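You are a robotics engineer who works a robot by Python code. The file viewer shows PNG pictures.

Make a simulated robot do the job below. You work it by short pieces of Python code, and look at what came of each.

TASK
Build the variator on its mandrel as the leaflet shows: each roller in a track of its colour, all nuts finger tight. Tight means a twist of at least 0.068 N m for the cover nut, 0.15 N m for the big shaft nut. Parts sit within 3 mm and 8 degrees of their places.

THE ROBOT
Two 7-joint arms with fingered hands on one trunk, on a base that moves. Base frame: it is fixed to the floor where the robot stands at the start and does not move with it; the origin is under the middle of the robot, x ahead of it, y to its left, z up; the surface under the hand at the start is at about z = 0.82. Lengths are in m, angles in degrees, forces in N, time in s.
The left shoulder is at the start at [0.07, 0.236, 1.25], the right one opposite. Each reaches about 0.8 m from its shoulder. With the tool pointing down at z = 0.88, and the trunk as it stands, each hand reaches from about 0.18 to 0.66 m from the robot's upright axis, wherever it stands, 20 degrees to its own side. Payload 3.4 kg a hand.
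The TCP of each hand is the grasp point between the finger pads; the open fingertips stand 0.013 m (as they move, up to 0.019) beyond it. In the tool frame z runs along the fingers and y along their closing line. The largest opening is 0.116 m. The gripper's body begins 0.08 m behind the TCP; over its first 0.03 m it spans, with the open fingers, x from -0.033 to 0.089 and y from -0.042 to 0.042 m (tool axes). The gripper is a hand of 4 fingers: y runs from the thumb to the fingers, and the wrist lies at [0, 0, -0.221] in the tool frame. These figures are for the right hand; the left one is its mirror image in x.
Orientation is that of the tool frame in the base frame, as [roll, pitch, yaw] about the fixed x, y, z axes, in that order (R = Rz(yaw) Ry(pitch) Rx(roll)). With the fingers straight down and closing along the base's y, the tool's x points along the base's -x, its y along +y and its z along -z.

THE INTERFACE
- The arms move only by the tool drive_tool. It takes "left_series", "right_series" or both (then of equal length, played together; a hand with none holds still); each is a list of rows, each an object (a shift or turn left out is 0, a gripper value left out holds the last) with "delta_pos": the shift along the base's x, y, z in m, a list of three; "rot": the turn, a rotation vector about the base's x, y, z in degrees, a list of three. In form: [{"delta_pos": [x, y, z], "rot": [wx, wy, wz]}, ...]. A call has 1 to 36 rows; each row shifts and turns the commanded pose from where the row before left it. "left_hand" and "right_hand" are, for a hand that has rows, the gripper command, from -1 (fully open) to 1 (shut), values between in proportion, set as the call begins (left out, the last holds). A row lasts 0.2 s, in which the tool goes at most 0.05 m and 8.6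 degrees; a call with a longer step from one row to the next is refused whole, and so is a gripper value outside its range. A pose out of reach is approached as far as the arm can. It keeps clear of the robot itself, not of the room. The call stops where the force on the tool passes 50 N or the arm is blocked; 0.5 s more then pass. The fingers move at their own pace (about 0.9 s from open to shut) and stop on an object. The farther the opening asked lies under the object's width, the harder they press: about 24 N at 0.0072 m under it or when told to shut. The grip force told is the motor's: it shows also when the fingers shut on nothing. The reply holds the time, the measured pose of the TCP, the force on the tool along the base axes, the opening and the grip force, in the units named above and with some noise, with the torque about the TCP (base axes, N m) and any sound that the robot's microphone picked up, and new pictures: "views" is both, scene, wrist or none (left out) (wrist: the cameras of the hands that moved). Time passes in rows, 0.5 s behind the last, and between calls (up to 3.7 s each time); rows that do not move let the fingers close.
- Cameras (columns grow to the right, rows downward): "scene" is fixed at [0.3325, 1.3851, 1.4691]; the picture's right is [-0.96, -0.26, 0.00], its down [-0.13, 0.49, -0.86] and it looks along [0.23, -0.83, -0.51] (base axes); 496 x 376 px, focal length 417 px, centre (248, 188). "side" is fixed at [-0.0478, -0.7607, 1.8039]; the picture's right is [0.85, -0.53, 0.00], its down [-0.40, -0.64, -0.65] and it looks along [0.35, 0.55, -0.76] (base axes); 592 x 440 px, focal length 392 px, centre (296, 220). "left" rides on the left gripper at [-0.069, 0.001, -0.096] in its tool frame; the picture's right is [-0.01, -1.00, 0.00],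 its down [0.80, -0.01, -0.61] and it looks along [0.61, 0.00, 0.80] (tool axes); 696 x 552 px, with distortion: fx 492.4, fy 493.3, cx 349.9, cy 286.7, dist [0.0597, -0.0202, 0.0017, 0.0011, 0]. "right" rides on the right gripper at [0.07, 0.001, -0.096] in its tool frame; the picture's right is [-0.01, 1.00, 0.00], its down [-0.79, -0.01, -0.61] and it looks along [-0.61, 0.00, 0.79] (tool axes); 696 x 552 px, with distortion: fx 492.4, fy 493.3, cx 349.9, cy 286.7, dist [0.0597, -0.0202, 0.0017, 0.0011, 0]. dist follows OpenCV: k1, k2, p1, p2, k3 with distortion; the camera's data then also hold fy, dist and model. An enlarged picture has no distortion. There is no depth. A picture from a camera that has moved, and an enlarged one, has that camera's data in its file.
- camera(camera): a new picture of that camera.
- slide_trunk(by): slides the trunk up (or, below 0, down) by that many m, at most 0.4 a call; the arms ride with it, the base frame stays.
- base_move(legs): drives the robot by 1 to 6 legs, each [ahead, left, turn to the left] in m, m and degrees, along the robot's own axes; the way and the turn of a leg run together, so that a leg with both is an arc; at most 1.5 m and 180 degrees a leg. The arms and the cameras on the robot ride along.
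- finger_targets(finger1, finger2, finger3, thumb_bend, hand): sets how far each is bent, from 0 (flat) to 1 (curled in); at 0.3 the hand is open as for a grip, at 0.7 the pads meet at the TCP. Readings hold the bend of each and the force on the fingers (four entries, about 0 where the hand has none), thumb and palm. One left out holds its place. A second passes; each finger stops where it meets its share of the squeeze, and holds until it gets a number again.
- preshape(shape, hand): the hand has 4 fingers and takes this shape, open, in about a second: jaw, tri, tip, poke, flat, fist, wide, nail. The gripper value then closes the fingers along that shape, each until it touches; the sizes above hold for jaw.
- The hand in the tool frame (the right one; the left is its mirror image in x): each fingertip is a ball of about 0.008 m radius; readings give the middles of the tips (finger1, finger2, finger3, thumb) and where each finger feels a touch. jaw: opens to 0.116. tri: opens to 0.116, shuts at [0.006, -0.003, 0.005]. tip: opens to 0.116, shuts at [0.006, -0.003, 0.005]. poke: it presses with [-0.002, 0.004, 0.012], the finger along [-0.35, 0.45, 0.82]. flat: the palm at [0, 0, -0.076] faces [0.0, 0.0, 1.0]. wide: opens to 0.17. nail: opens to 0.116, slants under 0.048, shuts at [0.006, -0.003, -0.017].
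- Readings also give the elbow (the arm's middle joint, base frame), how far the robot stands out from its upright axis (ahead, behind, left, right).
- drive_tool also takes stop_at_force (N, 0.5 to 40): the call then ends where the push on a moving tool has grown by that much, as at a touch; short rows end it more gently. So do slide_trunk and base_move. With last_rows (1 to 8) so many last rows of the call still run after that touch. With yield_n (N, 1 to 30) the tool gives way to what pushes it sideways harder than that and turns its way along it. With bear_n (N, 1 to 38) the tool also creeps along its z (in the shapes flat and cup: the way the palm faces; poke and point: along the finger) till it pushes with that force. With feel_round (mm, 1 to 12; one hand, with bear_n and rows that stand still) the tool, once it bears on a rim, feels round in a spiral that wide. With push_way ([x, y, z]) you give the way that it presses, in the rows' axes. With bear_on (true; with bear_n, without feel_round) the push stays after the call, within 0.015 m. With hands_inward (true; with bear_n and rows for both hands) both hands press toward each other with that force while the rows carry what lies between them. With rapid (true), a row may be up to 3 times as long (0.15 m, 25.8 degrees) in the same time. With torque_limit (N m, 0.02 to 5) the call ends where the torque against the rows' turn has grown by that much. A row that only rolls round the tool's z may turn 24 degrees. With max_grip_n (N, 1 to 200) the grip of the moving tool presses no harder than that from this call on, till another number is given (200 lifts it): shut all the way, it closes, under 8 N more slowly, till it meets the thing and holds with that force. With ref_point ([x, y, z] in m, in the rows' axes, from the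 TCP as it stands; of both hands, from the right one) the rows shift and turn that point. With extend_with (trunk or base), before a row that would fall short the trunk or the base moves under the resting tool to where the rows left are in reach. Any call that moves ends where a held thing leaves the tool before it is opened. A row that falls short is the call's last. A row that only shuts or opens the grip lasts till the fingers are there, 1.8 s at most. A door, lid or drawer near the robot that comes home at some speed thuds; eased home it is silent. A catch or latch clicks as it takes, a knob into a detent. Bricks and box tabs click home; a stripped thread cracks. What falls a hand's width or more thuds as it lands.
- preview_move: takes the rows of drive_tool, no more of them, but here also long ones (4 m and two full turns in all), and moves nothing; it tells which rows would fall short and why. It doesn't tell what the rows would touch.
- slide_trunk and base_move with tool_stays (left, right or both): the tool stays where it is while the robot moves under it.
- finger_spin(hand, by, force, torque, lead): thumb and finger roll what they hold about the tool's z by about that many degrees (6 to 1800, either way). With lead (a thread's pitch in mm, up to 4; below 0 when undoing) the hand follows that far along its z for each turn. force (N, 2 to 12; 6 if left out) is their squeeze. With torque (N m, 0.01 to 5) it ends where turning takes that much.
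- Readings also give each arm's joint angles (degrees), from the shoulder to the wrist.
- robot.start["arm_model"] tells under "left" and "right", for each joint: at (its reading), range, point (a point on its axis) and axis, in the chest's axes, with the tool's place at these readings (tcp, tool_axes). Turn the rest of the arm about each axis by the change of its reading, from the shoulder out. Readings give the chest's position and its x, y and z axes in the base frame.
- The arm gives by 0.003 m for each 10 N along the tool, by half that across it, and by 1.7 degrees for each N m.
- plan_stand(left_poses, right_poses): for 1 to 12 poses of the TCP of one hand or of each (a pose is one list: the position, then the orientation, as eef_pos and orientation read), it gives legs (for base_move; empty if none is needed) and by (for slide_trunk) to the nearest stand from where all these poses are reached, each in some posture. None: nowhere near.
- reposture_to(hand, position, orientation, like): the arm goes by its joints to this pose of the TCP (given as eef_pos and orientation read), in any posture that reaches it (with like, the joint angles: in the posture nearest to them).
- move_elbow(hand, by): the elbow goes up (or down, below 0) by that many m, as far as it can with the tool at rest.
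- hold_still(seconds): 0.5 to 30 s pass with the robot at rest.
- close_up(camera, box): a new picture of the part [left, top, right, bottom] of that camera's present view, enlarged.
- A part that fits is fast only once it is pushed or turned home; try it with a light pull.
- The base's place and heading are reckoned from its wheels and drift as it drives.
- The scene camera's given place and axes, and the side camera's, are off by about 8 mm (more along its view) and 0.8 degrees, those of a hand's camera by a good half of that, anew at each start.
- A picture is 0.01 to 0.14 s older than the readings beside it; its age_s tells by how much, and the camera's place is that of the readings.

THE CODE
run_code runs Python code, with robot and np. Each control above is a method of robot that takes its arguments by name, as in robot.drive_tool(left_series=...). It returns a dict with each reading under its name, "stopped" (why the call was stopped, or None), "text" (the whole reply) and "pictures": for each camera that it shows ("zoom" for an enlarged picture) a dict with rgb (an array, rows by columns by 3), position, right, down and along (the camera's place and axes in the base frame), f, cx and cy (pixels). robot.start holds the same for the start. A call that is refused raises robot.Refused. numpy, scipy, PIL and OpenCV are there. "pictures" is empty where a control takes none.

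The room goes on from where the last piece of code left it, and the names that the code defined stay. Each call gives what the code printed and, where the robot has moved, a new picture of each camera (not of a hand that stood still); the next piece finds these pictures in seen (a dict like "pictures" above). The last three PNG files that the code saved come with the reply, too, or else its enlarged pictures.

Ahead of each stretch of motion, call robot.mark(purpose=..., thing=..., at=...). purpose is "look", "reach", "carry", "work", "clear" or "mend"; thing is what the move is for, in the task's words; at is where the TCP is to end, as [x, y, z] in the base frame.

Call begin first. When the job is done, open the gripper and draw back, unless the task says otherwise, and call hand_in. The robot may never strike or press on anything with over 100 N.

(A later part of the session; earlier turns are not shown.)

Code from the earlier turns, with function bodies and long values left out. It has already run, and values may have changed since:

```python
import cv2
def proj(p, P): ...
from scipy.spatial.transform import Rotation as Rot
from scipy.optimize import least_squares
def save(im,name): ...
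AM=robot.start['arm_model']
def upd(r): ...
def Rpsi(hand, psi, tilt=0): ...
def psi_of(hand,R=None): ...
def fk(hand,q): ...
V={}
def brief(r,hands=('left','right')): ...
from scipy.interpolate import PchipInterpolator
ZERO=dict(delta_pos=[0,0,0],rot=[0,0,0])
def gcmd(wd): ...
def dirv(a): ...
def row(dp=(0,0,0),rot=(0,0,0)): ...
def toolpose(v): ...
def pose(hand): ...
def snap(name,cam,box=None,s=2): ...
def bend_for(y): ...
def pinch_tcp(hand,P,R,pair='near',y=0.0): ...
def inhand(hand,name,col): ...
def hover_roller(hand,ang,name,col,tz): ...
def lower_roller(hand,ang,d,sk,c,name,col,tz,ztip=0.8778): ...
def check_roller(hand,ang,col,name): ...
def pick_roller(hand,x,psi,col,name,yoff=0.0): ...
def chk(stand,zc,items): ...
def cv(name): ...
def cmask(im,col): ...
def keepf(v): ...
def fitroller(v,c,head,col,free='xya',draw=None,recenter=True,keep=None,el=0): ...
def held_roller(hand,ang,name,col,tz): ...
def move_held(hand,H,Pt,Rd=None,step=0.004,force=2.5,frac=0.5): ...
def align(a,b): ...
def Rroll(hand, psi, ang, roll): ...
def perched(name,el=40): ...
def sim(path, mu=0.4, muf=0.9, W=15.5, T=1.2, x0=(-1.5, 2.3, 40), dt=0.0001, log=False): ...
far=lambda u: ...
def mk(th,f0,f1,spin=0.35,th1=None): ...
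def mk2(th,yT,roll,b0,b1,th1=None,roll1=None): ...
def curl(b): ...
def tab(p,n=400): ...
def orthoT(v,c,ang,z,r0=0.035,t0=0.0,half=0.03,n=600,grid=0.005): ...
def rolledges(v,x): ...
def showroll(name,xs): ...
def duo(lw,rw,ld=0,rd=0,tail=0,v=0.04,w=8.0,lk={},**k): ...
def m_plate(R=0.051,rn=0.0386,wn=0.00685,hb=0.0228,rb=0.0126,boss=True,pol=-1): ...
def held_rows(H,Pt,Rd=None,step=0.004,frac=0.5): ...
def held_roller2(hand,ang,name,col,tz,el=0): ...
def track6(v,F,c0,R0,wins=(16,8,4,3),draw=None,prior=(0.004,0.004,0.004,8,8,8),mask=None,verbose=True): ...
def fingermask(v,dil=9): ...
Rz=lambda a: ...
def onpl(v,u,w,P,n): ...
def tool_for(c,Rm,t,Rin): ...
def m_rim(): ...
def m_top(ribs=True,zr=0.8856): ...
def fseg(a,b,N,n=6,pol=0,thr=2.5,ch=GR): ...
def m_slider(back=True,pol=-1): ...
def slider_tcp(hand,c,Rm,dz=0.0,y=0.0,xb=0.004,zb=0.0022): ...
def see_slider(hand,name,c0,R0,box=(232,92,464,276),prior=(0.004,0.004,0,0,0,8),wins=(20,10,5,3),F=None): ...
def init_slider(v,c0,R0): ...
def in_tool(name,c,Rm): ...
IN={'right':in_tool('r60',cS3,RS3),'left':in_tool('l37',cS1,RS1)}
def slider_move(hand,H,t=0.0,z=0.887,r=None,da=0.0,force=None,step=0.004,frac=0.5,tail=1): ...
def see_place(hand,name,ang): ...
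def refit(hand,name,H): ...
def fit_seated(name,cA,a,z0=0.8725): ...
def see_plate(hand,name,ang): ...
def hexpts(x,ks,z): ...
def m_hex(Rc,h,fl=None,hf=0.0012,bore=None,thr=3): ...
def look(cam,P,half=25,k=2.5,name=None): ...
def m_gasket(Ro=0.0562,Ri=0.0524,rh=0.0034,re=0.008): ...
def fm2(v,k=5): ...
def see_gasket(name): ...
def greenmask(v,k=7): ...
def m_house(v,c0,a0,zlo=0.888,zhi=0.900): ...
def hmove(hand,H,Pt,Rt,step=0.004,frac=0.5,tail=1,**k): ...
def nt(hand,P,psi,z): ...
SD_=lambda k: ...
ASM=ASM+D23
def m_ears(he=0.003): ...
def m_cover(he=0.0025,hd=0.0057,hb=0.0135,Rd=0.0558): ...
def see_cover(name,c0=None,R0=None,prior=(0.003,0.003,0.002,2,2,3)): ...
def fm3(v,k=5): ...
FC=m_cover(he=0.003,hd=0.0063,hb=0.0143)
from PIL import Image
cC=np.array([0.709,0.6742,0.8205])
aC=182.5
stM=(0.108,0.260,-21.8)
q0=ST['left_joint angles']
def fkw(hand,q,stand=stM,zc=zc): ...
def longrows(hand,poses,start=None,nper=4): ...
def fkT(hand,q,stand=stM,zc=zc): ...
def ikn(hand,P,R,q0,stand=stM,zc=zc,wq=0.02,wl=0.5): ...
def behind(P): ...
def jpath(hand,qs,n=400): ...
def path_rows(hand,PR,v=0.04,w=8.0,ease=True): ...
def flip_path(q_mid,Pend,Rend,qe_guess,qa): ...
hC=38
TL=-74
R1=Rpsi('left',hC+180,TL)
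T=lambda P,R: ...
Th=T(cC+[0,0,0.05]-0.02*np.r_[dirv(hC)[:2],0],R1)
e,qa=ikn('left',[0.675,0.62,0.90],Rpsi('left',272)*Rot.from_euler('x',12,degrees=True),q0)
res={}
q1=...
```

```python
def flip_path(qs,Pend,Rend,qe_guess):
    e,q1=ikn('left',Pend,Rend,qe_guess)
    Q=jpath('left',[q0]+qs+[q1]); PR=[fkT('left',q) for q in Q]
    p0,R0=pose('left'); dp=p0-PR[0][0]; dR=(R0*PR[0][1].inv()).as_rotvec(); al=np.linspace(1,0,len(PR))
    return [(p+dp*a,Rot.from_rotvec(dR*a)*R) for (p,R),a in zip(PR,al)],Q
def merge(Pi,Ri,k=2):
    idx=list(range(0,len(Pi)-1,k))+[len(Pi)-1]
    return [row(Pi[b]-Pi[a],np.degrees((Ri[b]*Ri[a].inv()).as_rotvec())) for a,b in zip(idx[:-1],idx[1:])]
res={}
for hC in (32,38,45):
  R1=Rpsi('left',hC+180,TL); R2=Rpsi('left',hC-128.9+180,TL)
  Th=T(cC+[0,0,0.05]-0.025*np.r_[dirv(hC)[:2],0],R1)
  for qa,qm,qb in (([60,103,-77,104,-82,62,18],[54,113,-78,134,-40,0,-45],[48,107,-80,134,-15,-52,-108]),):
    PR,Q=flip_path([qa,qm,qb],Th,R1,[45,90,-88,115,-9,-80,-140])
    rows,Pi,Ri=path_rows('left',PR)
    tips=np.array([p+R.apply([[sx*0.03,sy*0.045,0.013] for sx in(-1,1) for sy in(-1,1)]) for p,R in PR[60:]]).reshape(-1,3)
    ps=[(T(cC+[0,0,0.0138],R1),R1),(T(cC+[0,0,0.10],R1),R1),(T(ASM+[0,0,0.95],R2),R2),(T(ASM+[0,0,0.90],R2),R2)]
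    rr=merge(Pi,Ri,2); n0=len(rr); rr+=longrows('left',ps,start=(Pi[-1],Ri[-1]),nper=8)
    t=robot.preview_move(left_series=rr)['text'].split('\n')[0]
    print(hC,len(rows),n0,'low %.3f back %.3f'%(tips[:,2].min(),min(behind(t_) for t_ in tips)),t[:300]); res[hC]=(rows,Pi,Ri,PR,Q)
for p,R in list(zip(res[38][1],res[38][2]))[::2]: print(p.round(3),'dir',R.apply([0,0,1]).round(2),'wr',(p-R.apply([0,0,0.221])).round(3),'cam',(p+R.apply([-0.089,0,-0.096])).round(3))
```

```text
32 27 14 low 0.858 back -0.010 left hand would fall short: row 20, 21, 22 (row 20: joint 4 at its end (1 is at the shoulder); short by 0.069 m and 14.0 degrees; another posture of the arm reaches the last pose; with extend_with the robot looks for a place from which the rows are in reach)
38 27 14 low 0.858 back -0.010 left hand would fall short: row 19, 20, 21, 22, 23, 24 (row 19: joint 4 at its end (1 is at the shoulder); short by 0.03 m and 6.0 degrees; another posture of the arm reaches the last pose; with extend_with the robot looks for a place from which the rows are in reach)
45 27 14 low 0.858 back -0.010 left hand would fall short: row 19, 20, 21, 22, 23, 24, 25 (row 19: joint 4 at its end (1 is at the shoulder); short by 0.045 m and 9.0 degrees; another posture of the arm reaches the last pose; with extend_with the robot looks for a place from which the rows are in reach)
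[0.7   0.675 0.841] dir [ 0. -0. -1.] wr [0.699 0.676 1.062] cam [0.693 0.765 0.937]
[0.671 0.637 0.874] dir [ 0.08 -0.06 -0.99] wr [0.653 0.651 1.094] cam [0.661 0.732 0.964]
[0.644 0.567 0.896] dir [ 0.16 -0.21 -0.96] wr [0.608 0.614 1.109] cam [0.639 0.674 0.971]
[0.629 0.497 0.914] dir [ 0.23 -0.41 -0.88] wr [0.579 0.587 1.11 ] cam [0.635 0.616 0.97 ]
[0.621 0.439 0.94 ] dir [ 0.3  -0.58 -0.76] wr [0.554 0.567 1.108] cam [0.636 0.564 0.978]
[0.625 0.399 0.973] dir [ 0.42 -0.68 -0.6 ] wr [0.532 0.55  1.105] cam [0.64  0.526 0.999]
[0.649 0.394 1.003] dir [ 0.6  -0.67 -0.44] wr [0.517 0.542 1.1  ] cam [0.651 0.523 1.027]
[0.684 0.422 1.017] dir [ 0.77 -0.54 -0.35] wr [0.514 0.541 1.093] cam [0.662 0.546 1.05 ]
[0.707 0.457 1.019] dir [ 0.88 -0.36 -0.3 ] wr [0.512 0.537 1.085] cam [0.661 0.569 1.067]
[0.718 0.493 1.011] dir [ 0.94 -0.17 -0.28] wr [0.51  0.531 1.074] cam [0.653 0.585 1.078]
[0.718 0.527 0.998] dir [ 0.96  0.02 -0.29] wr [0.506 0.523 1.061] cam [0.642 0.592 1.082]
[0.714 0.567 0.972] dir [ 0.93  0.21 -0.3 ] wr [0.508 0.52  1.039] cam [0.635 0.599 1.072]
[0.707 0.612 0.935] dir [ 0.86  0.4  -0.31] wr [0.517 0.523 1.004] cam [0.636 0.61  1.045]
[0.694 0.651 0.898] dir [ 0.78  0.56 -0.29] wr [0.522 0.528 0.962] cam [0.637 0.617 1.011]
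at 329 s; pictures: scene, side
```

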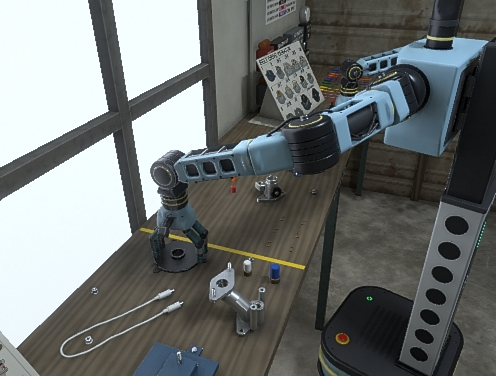

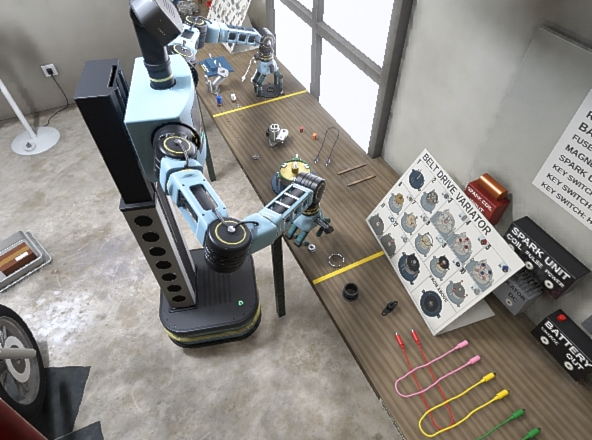

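```python
snap('sc30','scene',[0,60,400,376],s=3); snap('sd30','side',[150,0,500,380],s=3)
def topmap(v,x0,x1,y0,y1,z,res=0.001):
    xs=np.arange(x1,x0,-res); ys=np.arange(y1,y0,-res); X,Y=np.meshgrid(xs,ys,indexing='ij')
    uv=proj(v,np.stack([X.ravel(),Y.ravel(),np.full(X.size,z)],1)).astype(np.float32).reshape(X.shape+(2,))
    im=cv2.remap(v['rgb'],uv[...,0],uv[...,1],cv2.INTER_LINEAR).copy()
    for x in np.arange(np.ceil(x0*10)/10,x1,0.1):
        i=int((x1-x)/res); cv2.line(im,(0,i),(im.shape[1],i),(255,255,0),1); cv2.putText(im,'%.1f'%x,(2,i-2),0,0.5,(255,0,0),1)
    for y in np.arange(np.ceil(y0*10)/10,y1,0.1):
        j=int((y1-y)/res); cv2.line(im,(j,0),(j,im.shape[0]),(255,255,0),1); cv2.putText(im,'%.1f'%y,(j+2,14),0,0.5,(255,0,0),1)
    return im
Image.fromarray(topmap(cv('sc30'),0.2,1.05,-0.4,1.1,0.8205)).save('a.png')
Image.fromarray(topmap(cv('sd30'),0.2,1.05,-0.4,1.1,0.8205)).save('b.png')
```

```text
at 329 s; pictures: a.png, b.png
```

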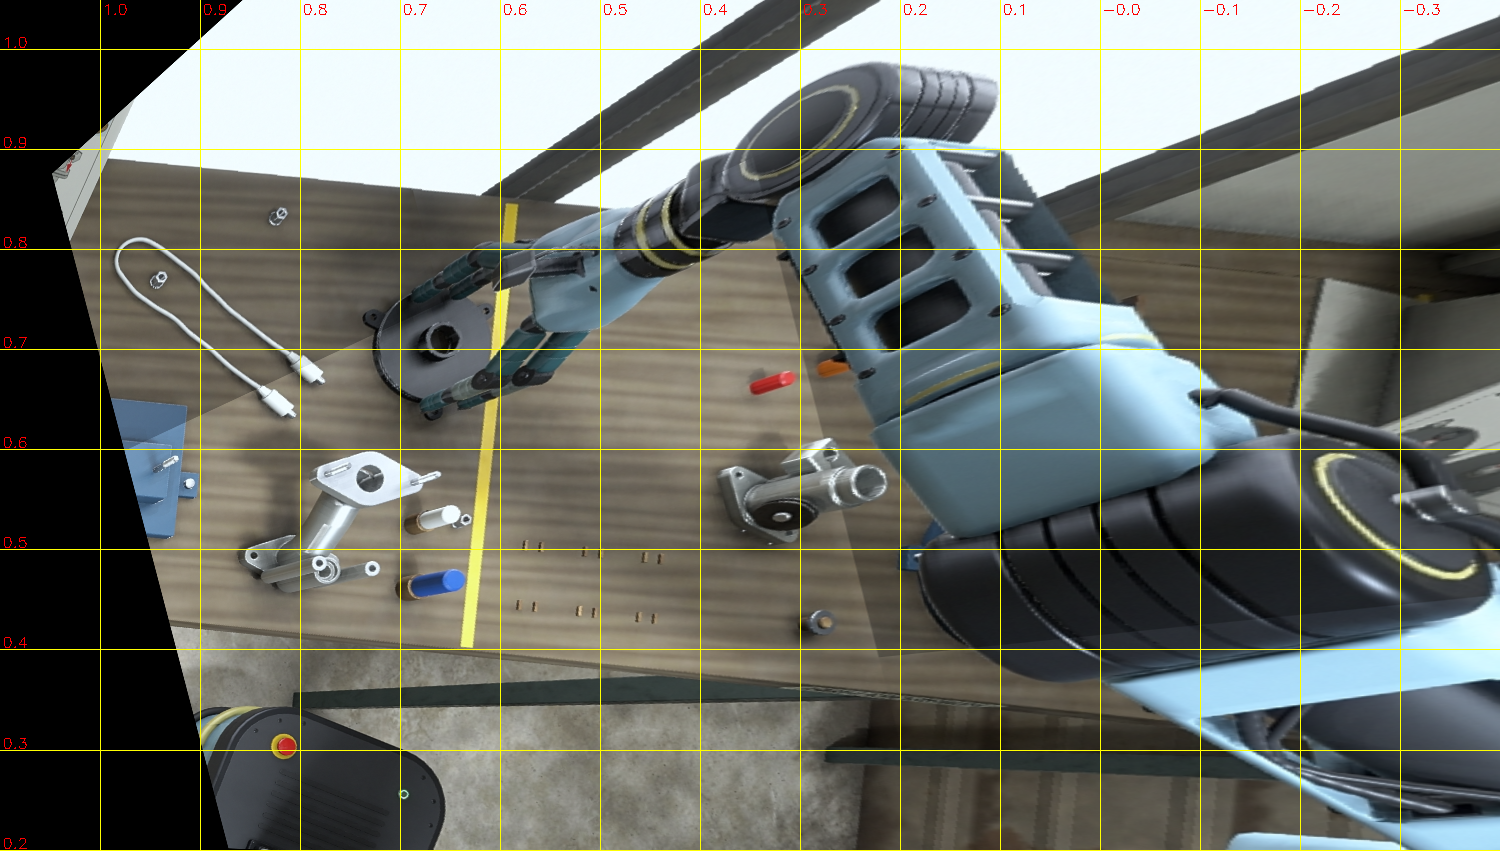

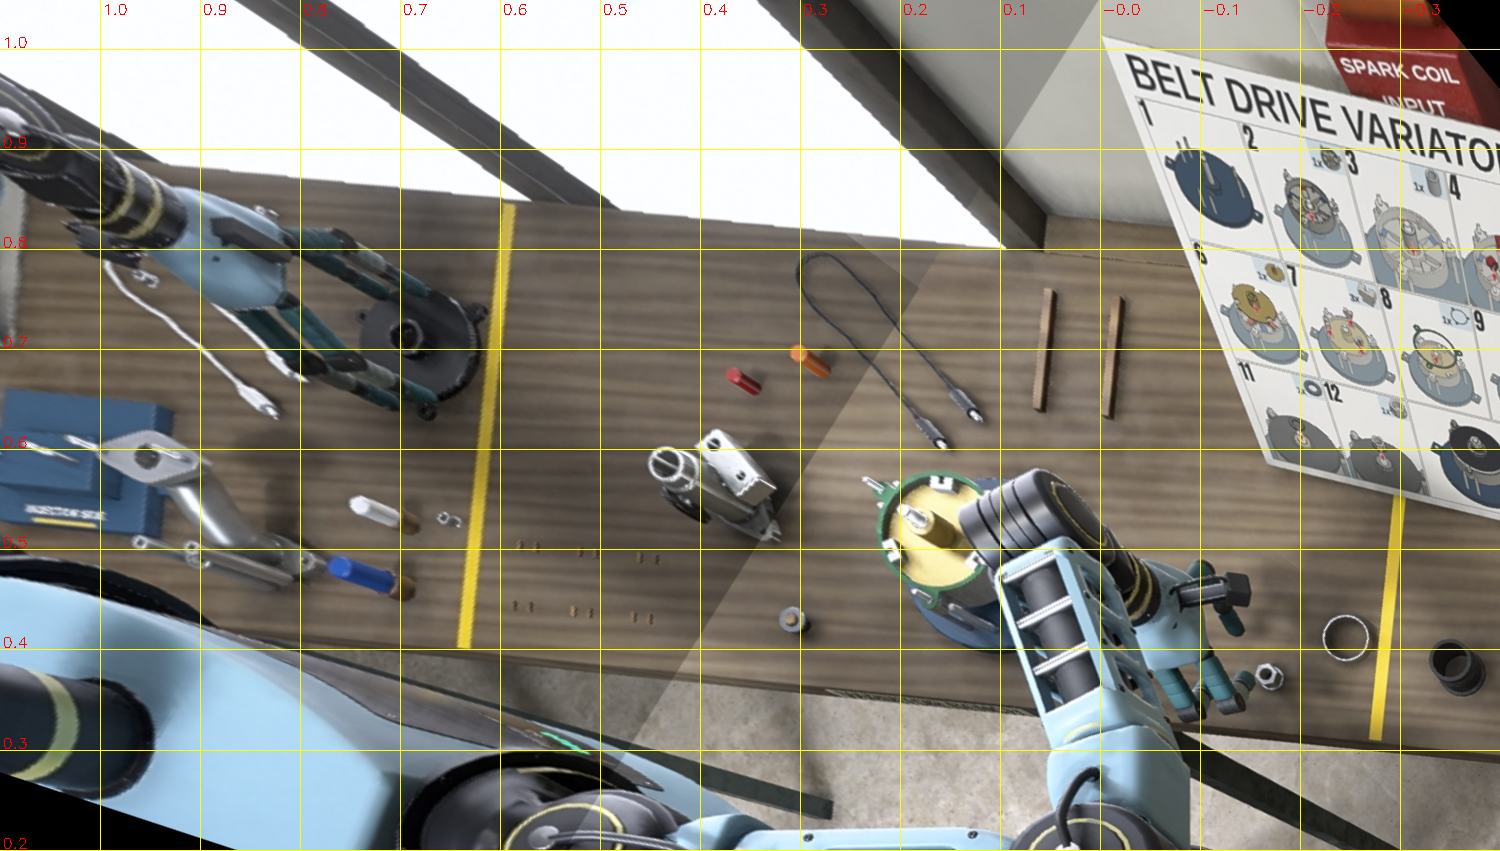

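```python
def behind(P): return (0.845+0.095*(P[1]-0.6)-P[0])*0.995
def carry_PR(p0,R0,P1,R1,dpsi,zup,n=200,bulge=0.0,a0=0.12):
    # wrist goes straight, heading turns evenly; height rises first
    w0=p0-R0.apply([0,0,0.221]); w1=P1-R1.apply([0,0,0.221]); out=[]; rv=((Rz(dpsi)*R0).inv()*R1).as_rotvec()
    for s in np.linspace(0,1,n):
        a=np.clip((s-a0)/(1-a0),0,1); a=a*a*(3-2*a)*0.5+a*0.5 if s>a0 else 0
        R=Rz(dpsi*a)*R0*Rot.from_rotvec(rv*a); w=w0+(w1-w0)*a+np.array([bulge*np.sin(np.pi*a),0,0]); p=w+R.apply([0,0,0.221])
        b=min(1,s/0.4); b=np.sin(b*np.pi/2); p[2]=p0[2]+(P1[2]-p0[2])*b; out.append((p,R))
    return out
res={}
for hC in (32,38,45,52):
  R1=Rpsi('left',hC+180,TL); R2=Rpsi('left',hC-128.9+180,TL)
  Th=T(cC+[0,0,0.05]-0.02*np.r_[dirv(hC)[:2],0],R1)
  qa,qm=[60,101,-77,97,-82,62,12],[54,104,-80,118,-45,0,-50]
  PR,Q=flip_path([qa,qm],Th,R1,[45,90,-88,115,-9,-80,-140])
  rows,Pi,Ri=path_rows('left',PR)
  tips=np.array([p+R.apply([[sx*0.03,sy*0.045,0.013] for sx in(-1,1) for sy in(-1,1)]) for p,R in PR[60:]]).reshape(-1,3)
  rr=merge(Pi,Ri,2); n0=len(rr); Pg=T(cC+[0,0,0.0138],R1); rr.append(row(Pg-Pi[-1]))
  CP=carry_PR(Pg,R1,T(ASM+[0,0,0.95],R2),R2,-128.9,0); r2,P2,RR2=path_rows('left',CP); rr+=merge(P2,RR2,2)+[row((0,0,-0.05))]
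  t=robot.preview_move(left_series=rr)['text'].split('\n')[0]
  print(hC,len(rows),n0,len(rr),'low %.3f back %.3f'%(tips[:,2].min(),min(behind(t_) for t_ in tips)),'carry back %.3f'%min(behind(p) for p in P2),t[:300]); res[hC]=(rows,Pi,Ri,PR,Q)
```

```text
32 25 13 25 low 0.858 back 0.045 carry back 0.097 every row is in reach
38 25 13 25 low 0.858 back 0.042 carry back 0.094 every row is in reach
45 26 13 25 low 0.858 back 0.038 carry back 0.092 every row is in reach
52 26 13 25 low 0.858 back 0.035 carry back 0.092 every row is in reach
at 329 s; pictures: scene, side
```

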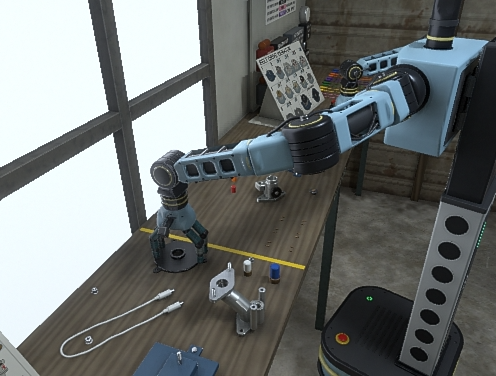

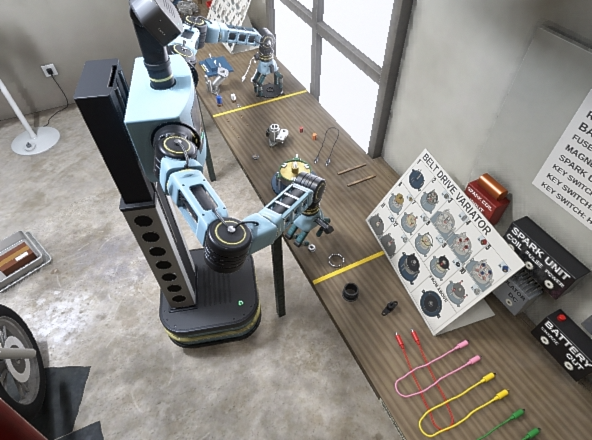

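```python
hC=40; R1=Rpsi('left',hC+180,TL); R2=Rpsi('left',hC-128.9+180,TL)
Th=T(cC+[0,0,0.038]-0.010*np.r_[dirv(hC)[:2],0],R1)
PR,Q=flip_path([qa,qm],Th,R1,[45,90,-88,115,-9,-80,-140])
n=len(PR); PR=[(p+[0,0,0.012*np.sin(np.pi*min(1,i/12)/2)*(1-i/(n-1))],R) for i,(p,R) in enumerate(PR)]
rows,Pi,Ri=path_rows('left',PR); print(len(rows),Pi[:4].round(3),Pi[-4:].round(3))
rows+=[ZERO]
t=robot.preview_move(left_series=rows)['text']; print(t[:200]); assert t.startswith('every')
robot.mark(purpose='mend',thing='black cover',at=[float(x) for x in Th])
r=upd(robot.drive_tool(left_series=rows,left_hand=gcmd(0.058))); brief(r,('left',)); print(r['left_fingertips'],r['left_elbow'],r['chest position'])
p,R=pose('left'); print('err',(p-Th).round(4),np.degrees((R*R1.inv()).as_rotvec()).round(2))
```

```text
25 [[0.7   0.675 0.841]
 [0.695 0.672 0.86 ]
 [0.677 0.652 0.888]
 [0.672 0.616 0.899]] [[0.733 0.634 0.901]
 [0.721 0.649 0.891]
 [0.708 0.662 0.882]
 [0.702 0.668 0.878]]
every row is in reach
left fingertips at the last pose, as now bent (base frame): [[0.673, 0.715, 0.896], [0.666, 0.708, 0.859], [0.734, 0.626, 0.859], [0.743, 0.633, 0.895]]
left [0.7009, 0.6666, 0.8801] [179.7, 74.1, -140.6] psi -140.6 F [-0.4, 0.7, 0.6] M [0.01, 0.0, 0.04] w 0.0577 gf 0.1 q [-2.9, 88.5, -43.0, 112.9, -8.8, -82.8, -139.8]
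  > left joints allow a turn about the tool's z of: [30.0, -310.0]
[[-0.0187, 0.0375, 0.0049], [0.0192, 0.0371, 0.0052], [0.0191, -0.0371, 0.005], [-0.0187, -0.0366, 0.0052]] [0.3835, 0.7001, 1.1466] [0.1109, 0.2582, 1.1748]
err [ 0.     -0.0009  0.0023] [ 0.13 -0.02 -0.31]
at 334 s; pictures: scene, left, side
```

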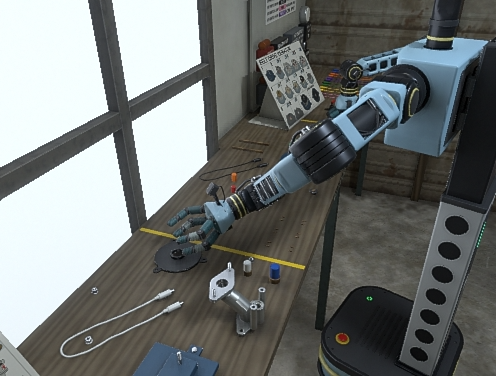

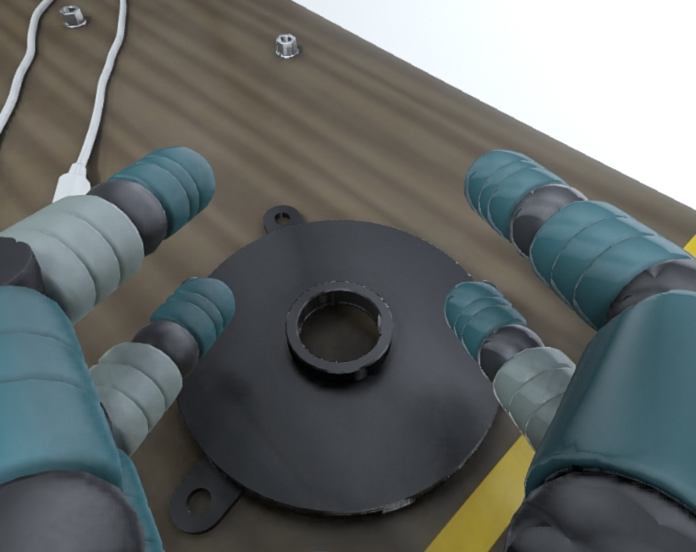

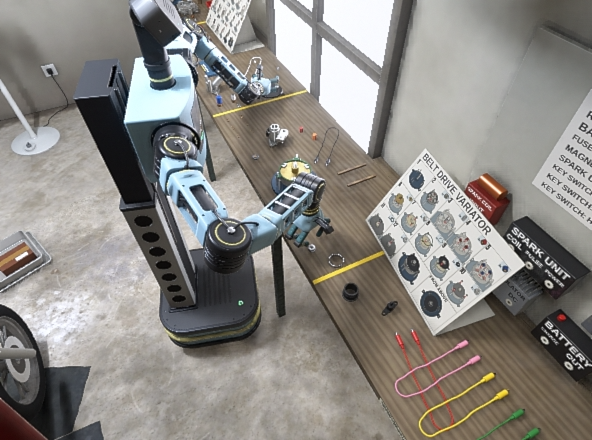

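```python
def see_cover(name,c0=None,R0=None,prior=(0.003,0.003,0.002,2,2,3),box=[0,100,696,552],wins=(12,6,3)):
    snap(name,'left',box,s=2); v=cv(name); im=v['rgb'].copy(); p,R=toolpose(V[name])
    if c0 is None: c0=p+R.apply(IN['left'][0]); R0=R*IN['left'][1]
    cg,Rg=track6(v,FC,c0,R0,prior=prior,wins=wins,draw=im,mask=fm3(v)); IN['left']=in_tool(name,cg,Rg); print('in tool',(IN['left'][0]*1000).round(1))
    return v,im,dict(P=cg,Rm=Rg,p=p,R=R)
v,im,H=see_cover('cv23',c0=cC,R0=Rz(aC),prior=(0.004,0.004,0.003,1,1,3),wins=(24,12,6,3))
save(im,'a.png'); print(H['P'],H['Rm'].as_euler('xyz',degrees=True))
snap('n2a','left',[255,15,320,80],s=6); snap('n3a','left',[40,0,105,50],s=6)
save(cv2.resize(V['n2a']['rgb'],None,fx=2,fy=2,interpolation=cv2.INTER_CUBIC),'b.png'); save(cv2.resize(V['n3a']['rgb'],None,fx=2,fy=2,interpolation=cv2.INTER_CUBIC),'c.png')
print(V['n2a']['rgb'].shape)
```

```text
track6 [0.7095 0.6733 0.8207] ang -176.9 lean(x,y) 0.2 0.1 inl 140/176 med 0.56
in tool [53.8  0.3 26.4]
[0.7095 0.6733 0.8207] [   0.0817   -0.163  -176.9226]
(390, 390, 3)
at 334 s; pictures: a.png, b.png, c.png
```

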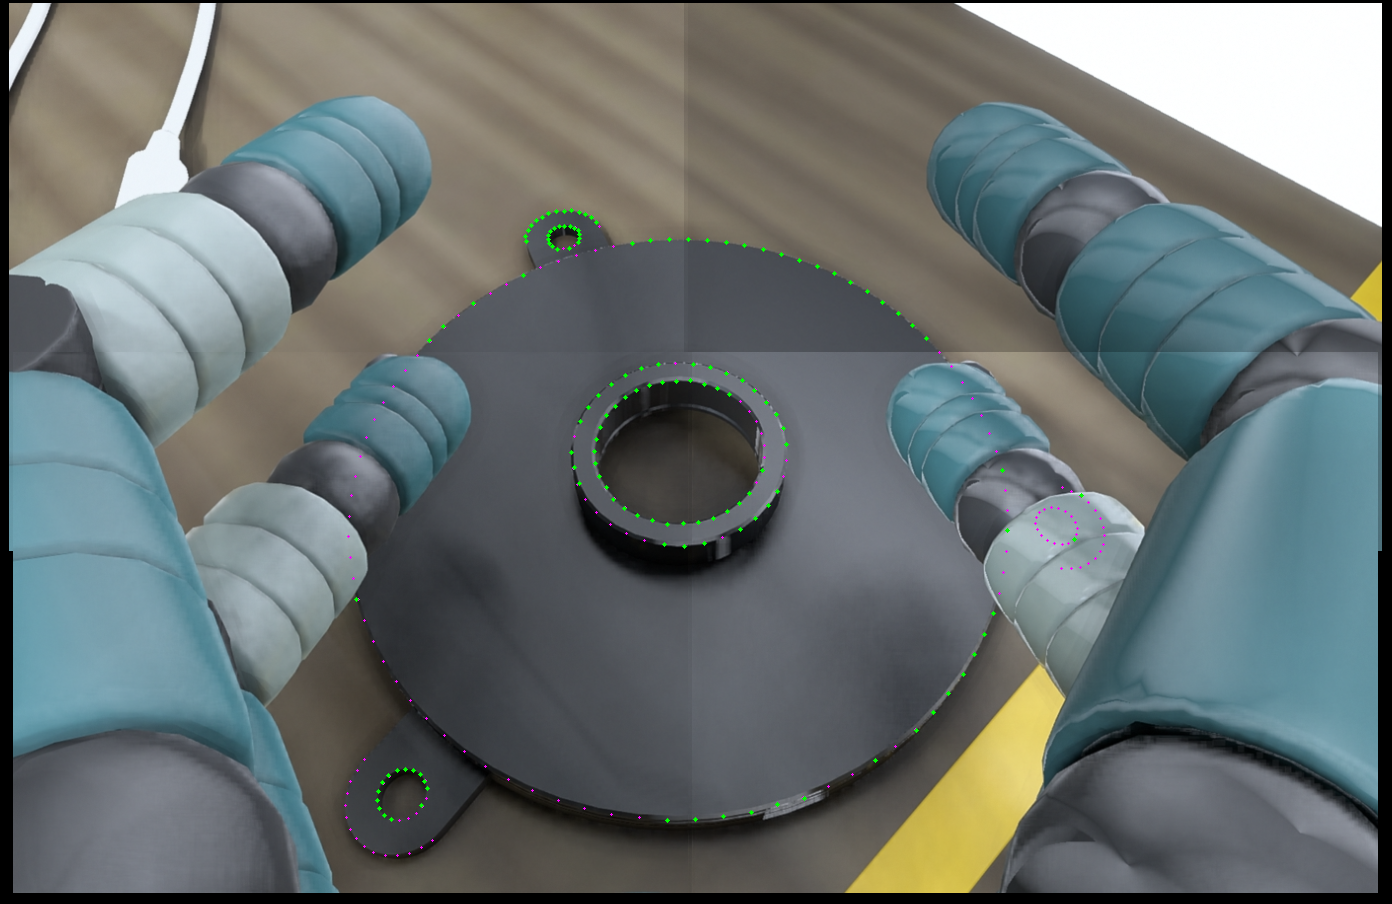

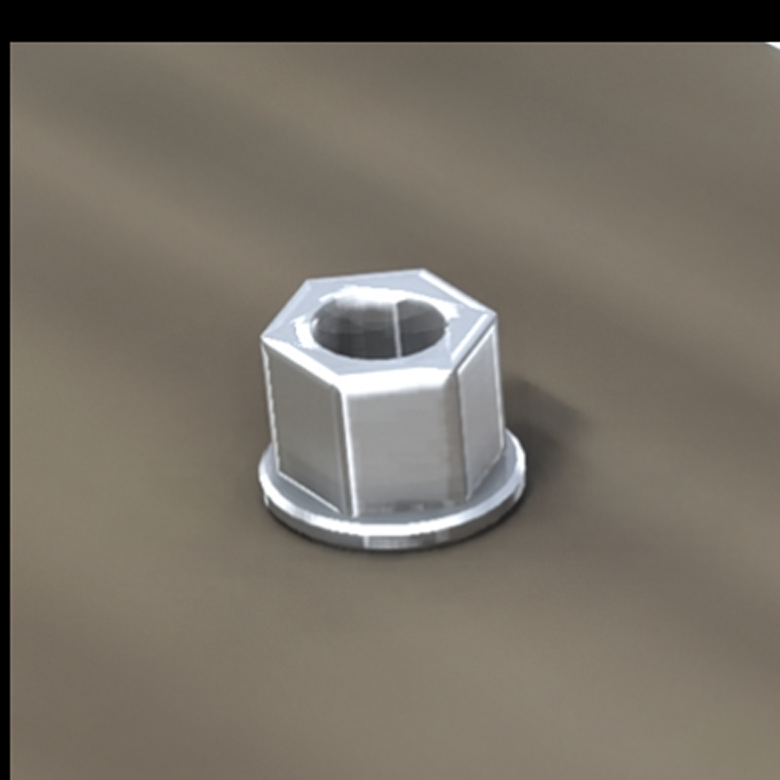

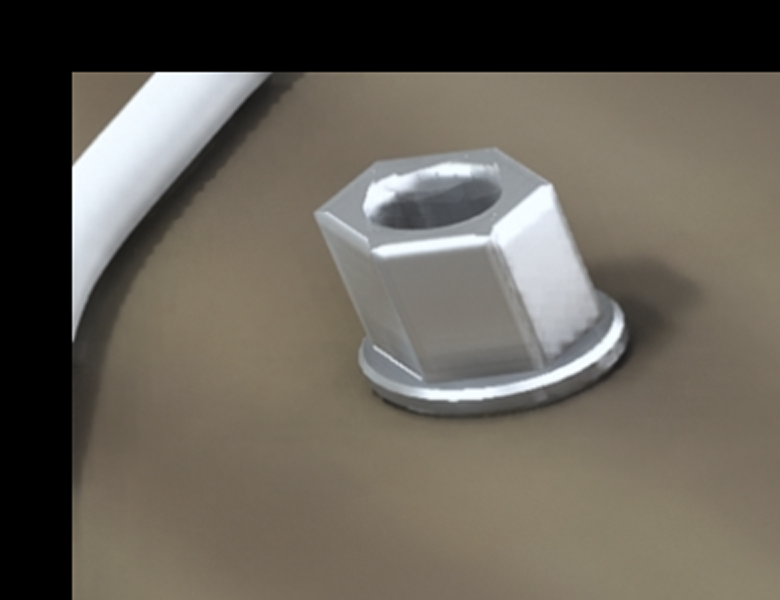

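```python
cC=H['P'].copy(); aC=183.0
p,R=H['p'],H['R']
pin=p+R.apply([0.0191,0,0.005]); d=cC+[0,0,0.0138]-pin; print(d.round(4))
robot.mark(purpose='reach',thing='black cover',at=[float(x) for x in p+d])
rows=[row((d[0]*0.5,d[1]*0.5,-0.004)),row((d[0]*0.5,d[1]*0.5,-0.005))]+[row((0,0,-0.005))]*2+[row((0,0,-0.003))]*2+[row((0,0,-0.002))]*4
r=upd(robot.drive_tool(left_series=rows,left_hand=gcmd(0.046),stop_at_force=3)); brief(r,('left',)); print(r['left_finger forces'],r['left_fingertips'])
v,im,H=see_cover('cv24',c0=cC,R0=Rz(aC),prior=(0.002,0.002,0.002,1,1,2)); save(im,'a.png')
print('balls',[(H['p']+H['R'].apply(t)-H['P']).round(4) for t in r['left_fingertips']])
```

```text
[ 0.0082  0.0073 -0.0255]
STOPPED: stopped in row 9 (left hand): the force on the tool changed by as much as was asked; the commanded pose now lies on the row's line, as far along as the tool got
left [0.7085, 0.6733, 0.8527] [179.8, 74.1, -140.5] psi -140.5 F [0.5, 0.3, 1.6] M [-0.01, -0.01, 0.01] w 0.0466 gf 0.1 q [-2.5, 83.0, -43.3, 106.5, -12.5, -79.9, -140.6]
  > left_touch: [-, [0.0252, 0.0306, 0.0075], [0.0257, -0.0315, 0.0065], -]
  > left joints allow a turn about the tool's z of: [30.0, -360.0]
  > stopped in row 9 (left hand): the force on the tool changed by as much as was asked; the commanded pose now lies on the row's line, as far along as the tool got
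[0.0, 0.4, 0.5, 0.2, 0.1, 0.0] [[-0.0192, 0.0316, 0.0044], [0.0193, 0.0315, 0.0046], [0.0184, -0.0319, 0.0059], [-0.0192, -0.0309, 0.0038]]
track6 [0.7085 0.6737 0.8204] ang -176.9 lean(x,y) 0.2 -0.2 inl 154/180 med 0.53
in tool [31.9  0.4  8.5]
balls [array([-0.0121,  0.0304,  0.0503]), array([-0.0201,  0.0237,  0.0133]), array([ 0.0216, -0.024 ,  0.0137]), array([ 0.0274, -0.0179,  0.0504])]
at 337 s; pictures: scene, left, side, a.png
```

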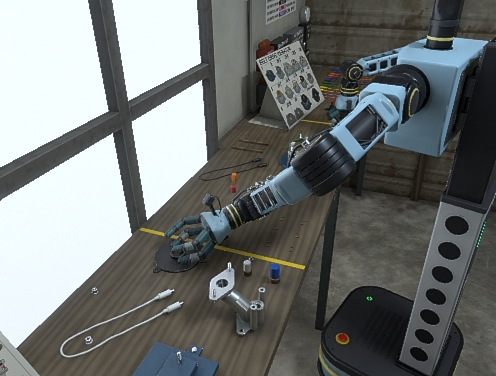

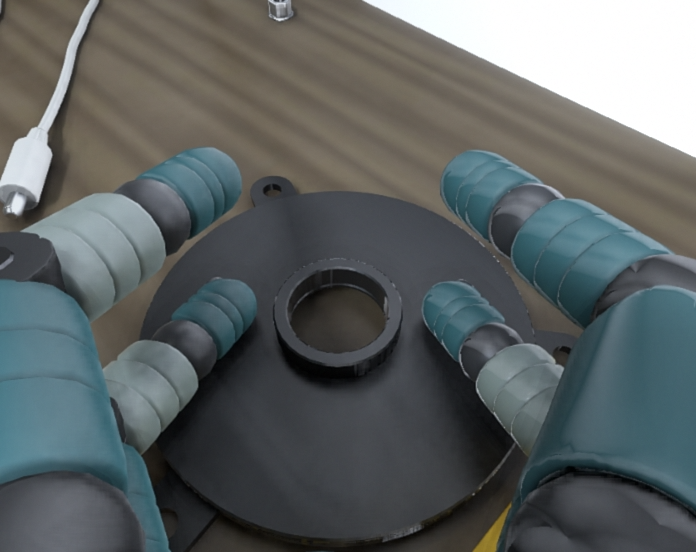

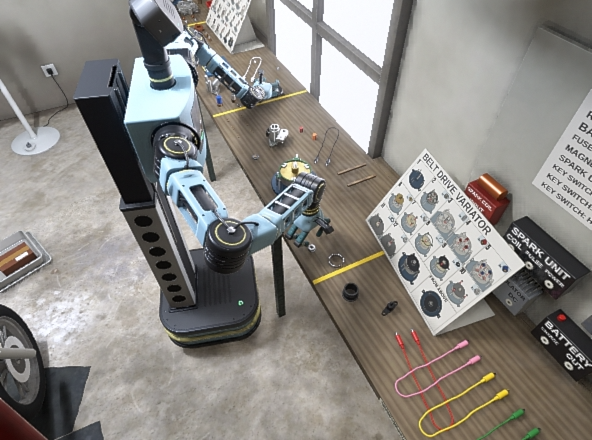

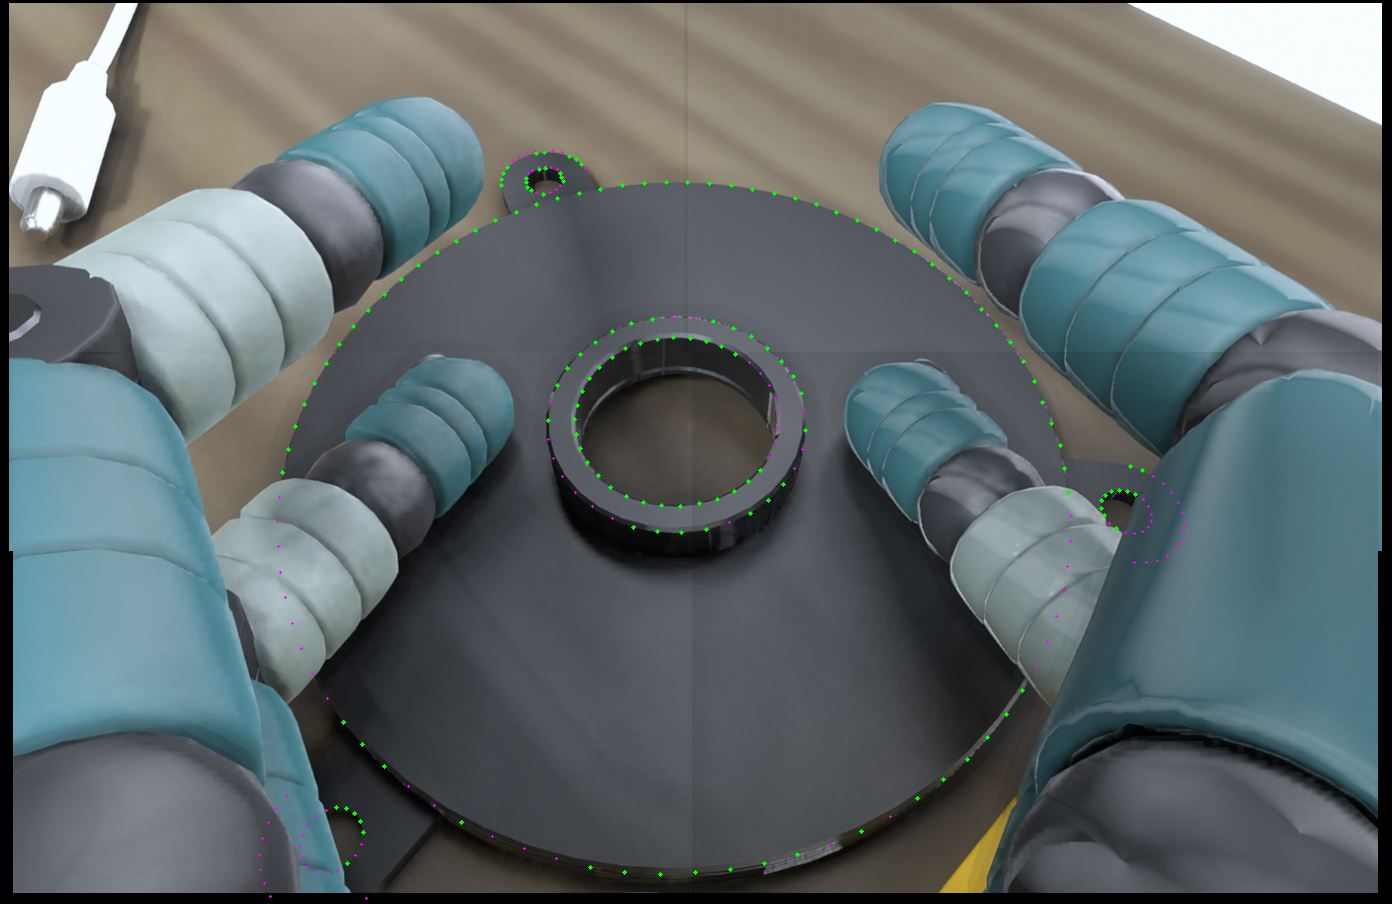

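```python
robot.mark(purpose='reach',thing='black cover',at=[0.7085,0.6733,0.851])
rows=[row((-0.0002,-0.0002,-0.002)),row((0,0,-0.0015))]+[ZERO]*6
r=upd(robot.drive_tool(left_series=rows,left_hand=gcmd(0.018),max_grip_n=10)); brief(r,('left',)); print(r['left_mean force'],r['left_finger forces'],r['left_fingertips'])
v,im,H=see_cover('cv25',c0=H['P'],R0=H['Rm'],prior=(0.002,0.002,0.002,1,1,2)); save(im,'a.png')
print('balls',[(H['p']+H['R'].apply(t)-H['P']).round(4) for t in r['left_fingertips']])
print(r['left_touch'])
```

```text
left [0.7084, 0.6731, 0.8522] [179.9, 74.4, -140.3] psi -140.3 F [1.0, 1.3, 9.7] M [0.09, -0.04, -0.03] w 0.0228 gf 10.4 q [-2.4, 82.4, -43.4, 105.8, -13.1, -79.9, -140.7]
  > left_touch: [-, [0.0202, 0.0195, 0.0069], [0.0207, -0.0194, 0.0068], -]
  > left joints allow a turn about the tool's z of: [30.0, -360.0]
[0.58, 2.01, 9.4] [0.0, 13.3, 12.4, 0.1, 0.1, 0.0] [[-0.019, 0.0047, 0.0004], [0.0188, 0.0231, 0.0041], [0.0188, -0.0223, 0.0039], [-0.0187, -0.0108, 0.0004]]
track6 [0.7093 0.6741 0.8194] ang -178.3 lean(x,y) 0.1 -0.7 inl 69/82 med 0.47
in tool [32.3  0.7  9.5]
balls [array([0.0012, 0.0064, 0.0519]), array([-0.0156,  0.0162,  0.0144]), array([ 0.0133, -0.0188,  0.0146]), array([ 0.0111, -0.0056,  0.0516])]
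[None, [0.0202, 0.0195, 0.0069], [0.0207, -0.0194, 0.0068], None]
at 339 s; pictures: scene, left, side, a.png
```

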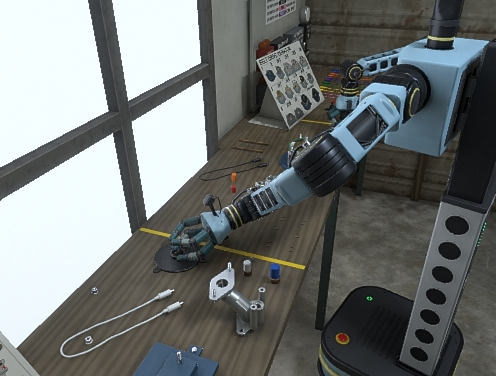

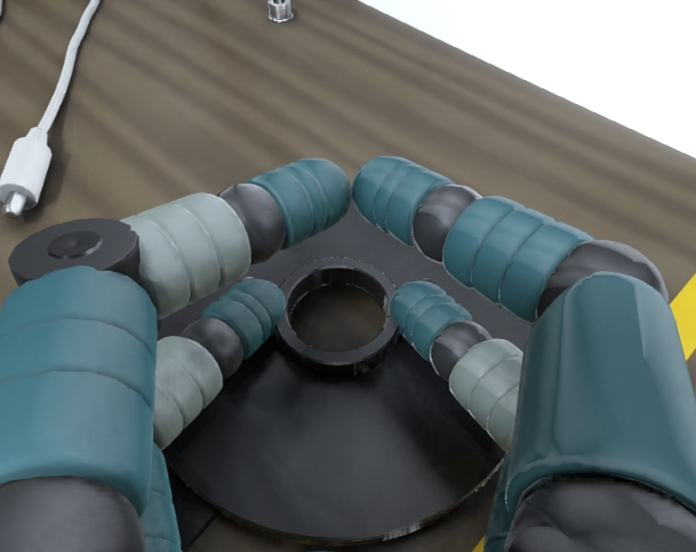

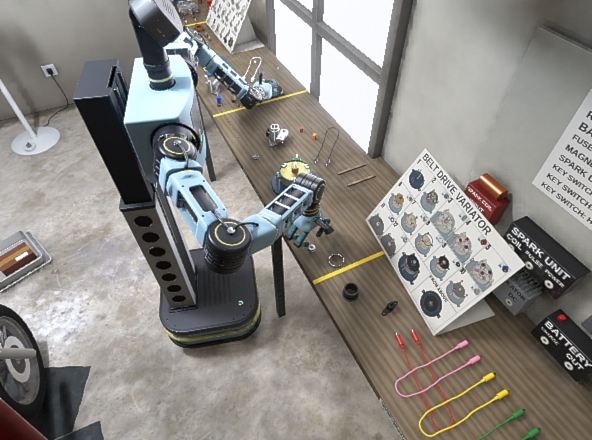

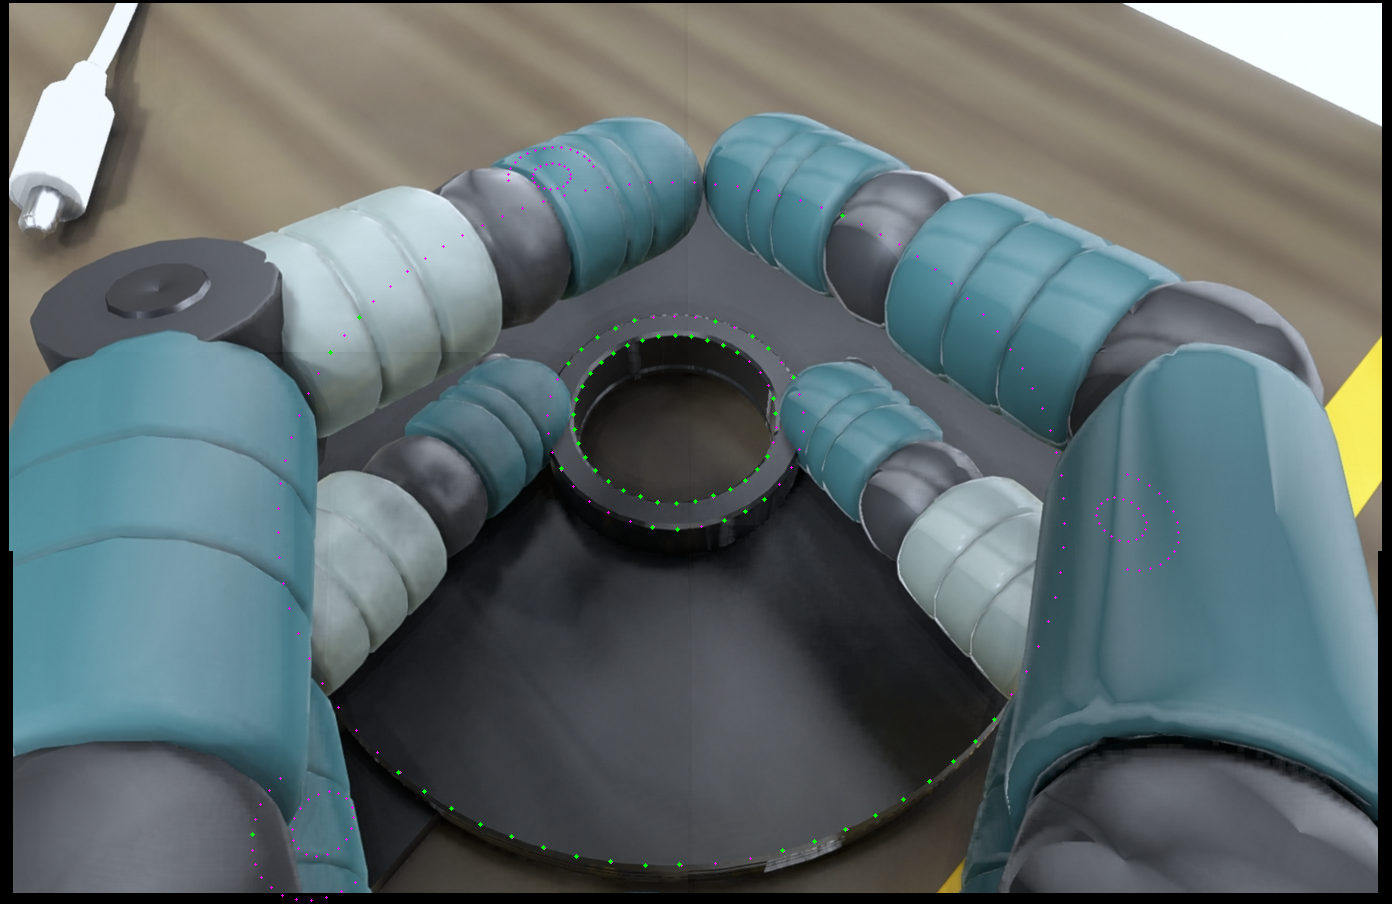

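```python
robot.mark(purpose='carry',thing='black cover',at=[0.7084,0.6731,0.865])
r=upd(robot.drive_tool(left_series=[row((0,0,0.002))]*4+[row((0,0,0.003))]*3+[ZERO]*2)); brief(r,('left',)); print(r['left_mean force'],r['left_finger forces'],r['left_fingertips'])
v,im,H=see_cover('cv26',prior=(0.002,0.002,0.003,4,4,2),wins=(20,10,5,3)); save(im,'a.png')
print('balls',[(H['p']+H['R'].apply(t)-H['P']).round(4) for t in r['left_fingertips']])
```

```text
left [0.7084, 0.6757, 0.8665] [179.8, 74.2, -140.3] psi -140.3 F [0.5, -0.7, -0.6] M [-0.04, 0.0, -0.01] w 0.0225 gf 10.0 q [-2.7, 85.9, -43.0, 108.8, -10.5, -80.3, -140.1]
  > left_touch: [-, [0.0193, 0.0172, 0.0048], [0.0188, -0.0173, 0.0049], -]
  > left joints allow a turn about the tool's z of: [30.0, -360.0]
[-0.32, -0.08, -0.38] [0.1, 9.5, 9.5, 0.1, 0.1, 0.1] [[-0.019, 0.0047, 0.0004], [0.0192, 0.0222, 0.0043], [0.0188, -0.0223, 0.0039], [-0.0187, -0.0108, 0.0004]]
track6 [0.7089 0.6758 0.8325] ang -179.9 lean(x,y) 1.0 -1.3 inl 69/86 med 0.49
in tool [32.6  0.7  9.5]
balls [array([0.0017, 0.0067, 0.0521]), array([-0.0147,  0.0158,  0.0143]), array([ 0.0135, -0.0186,  0.0148]), array([ 0.0115, -0.0053,  0.0518])]
at 340 s; pictures: scene, left, side, a.png
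```

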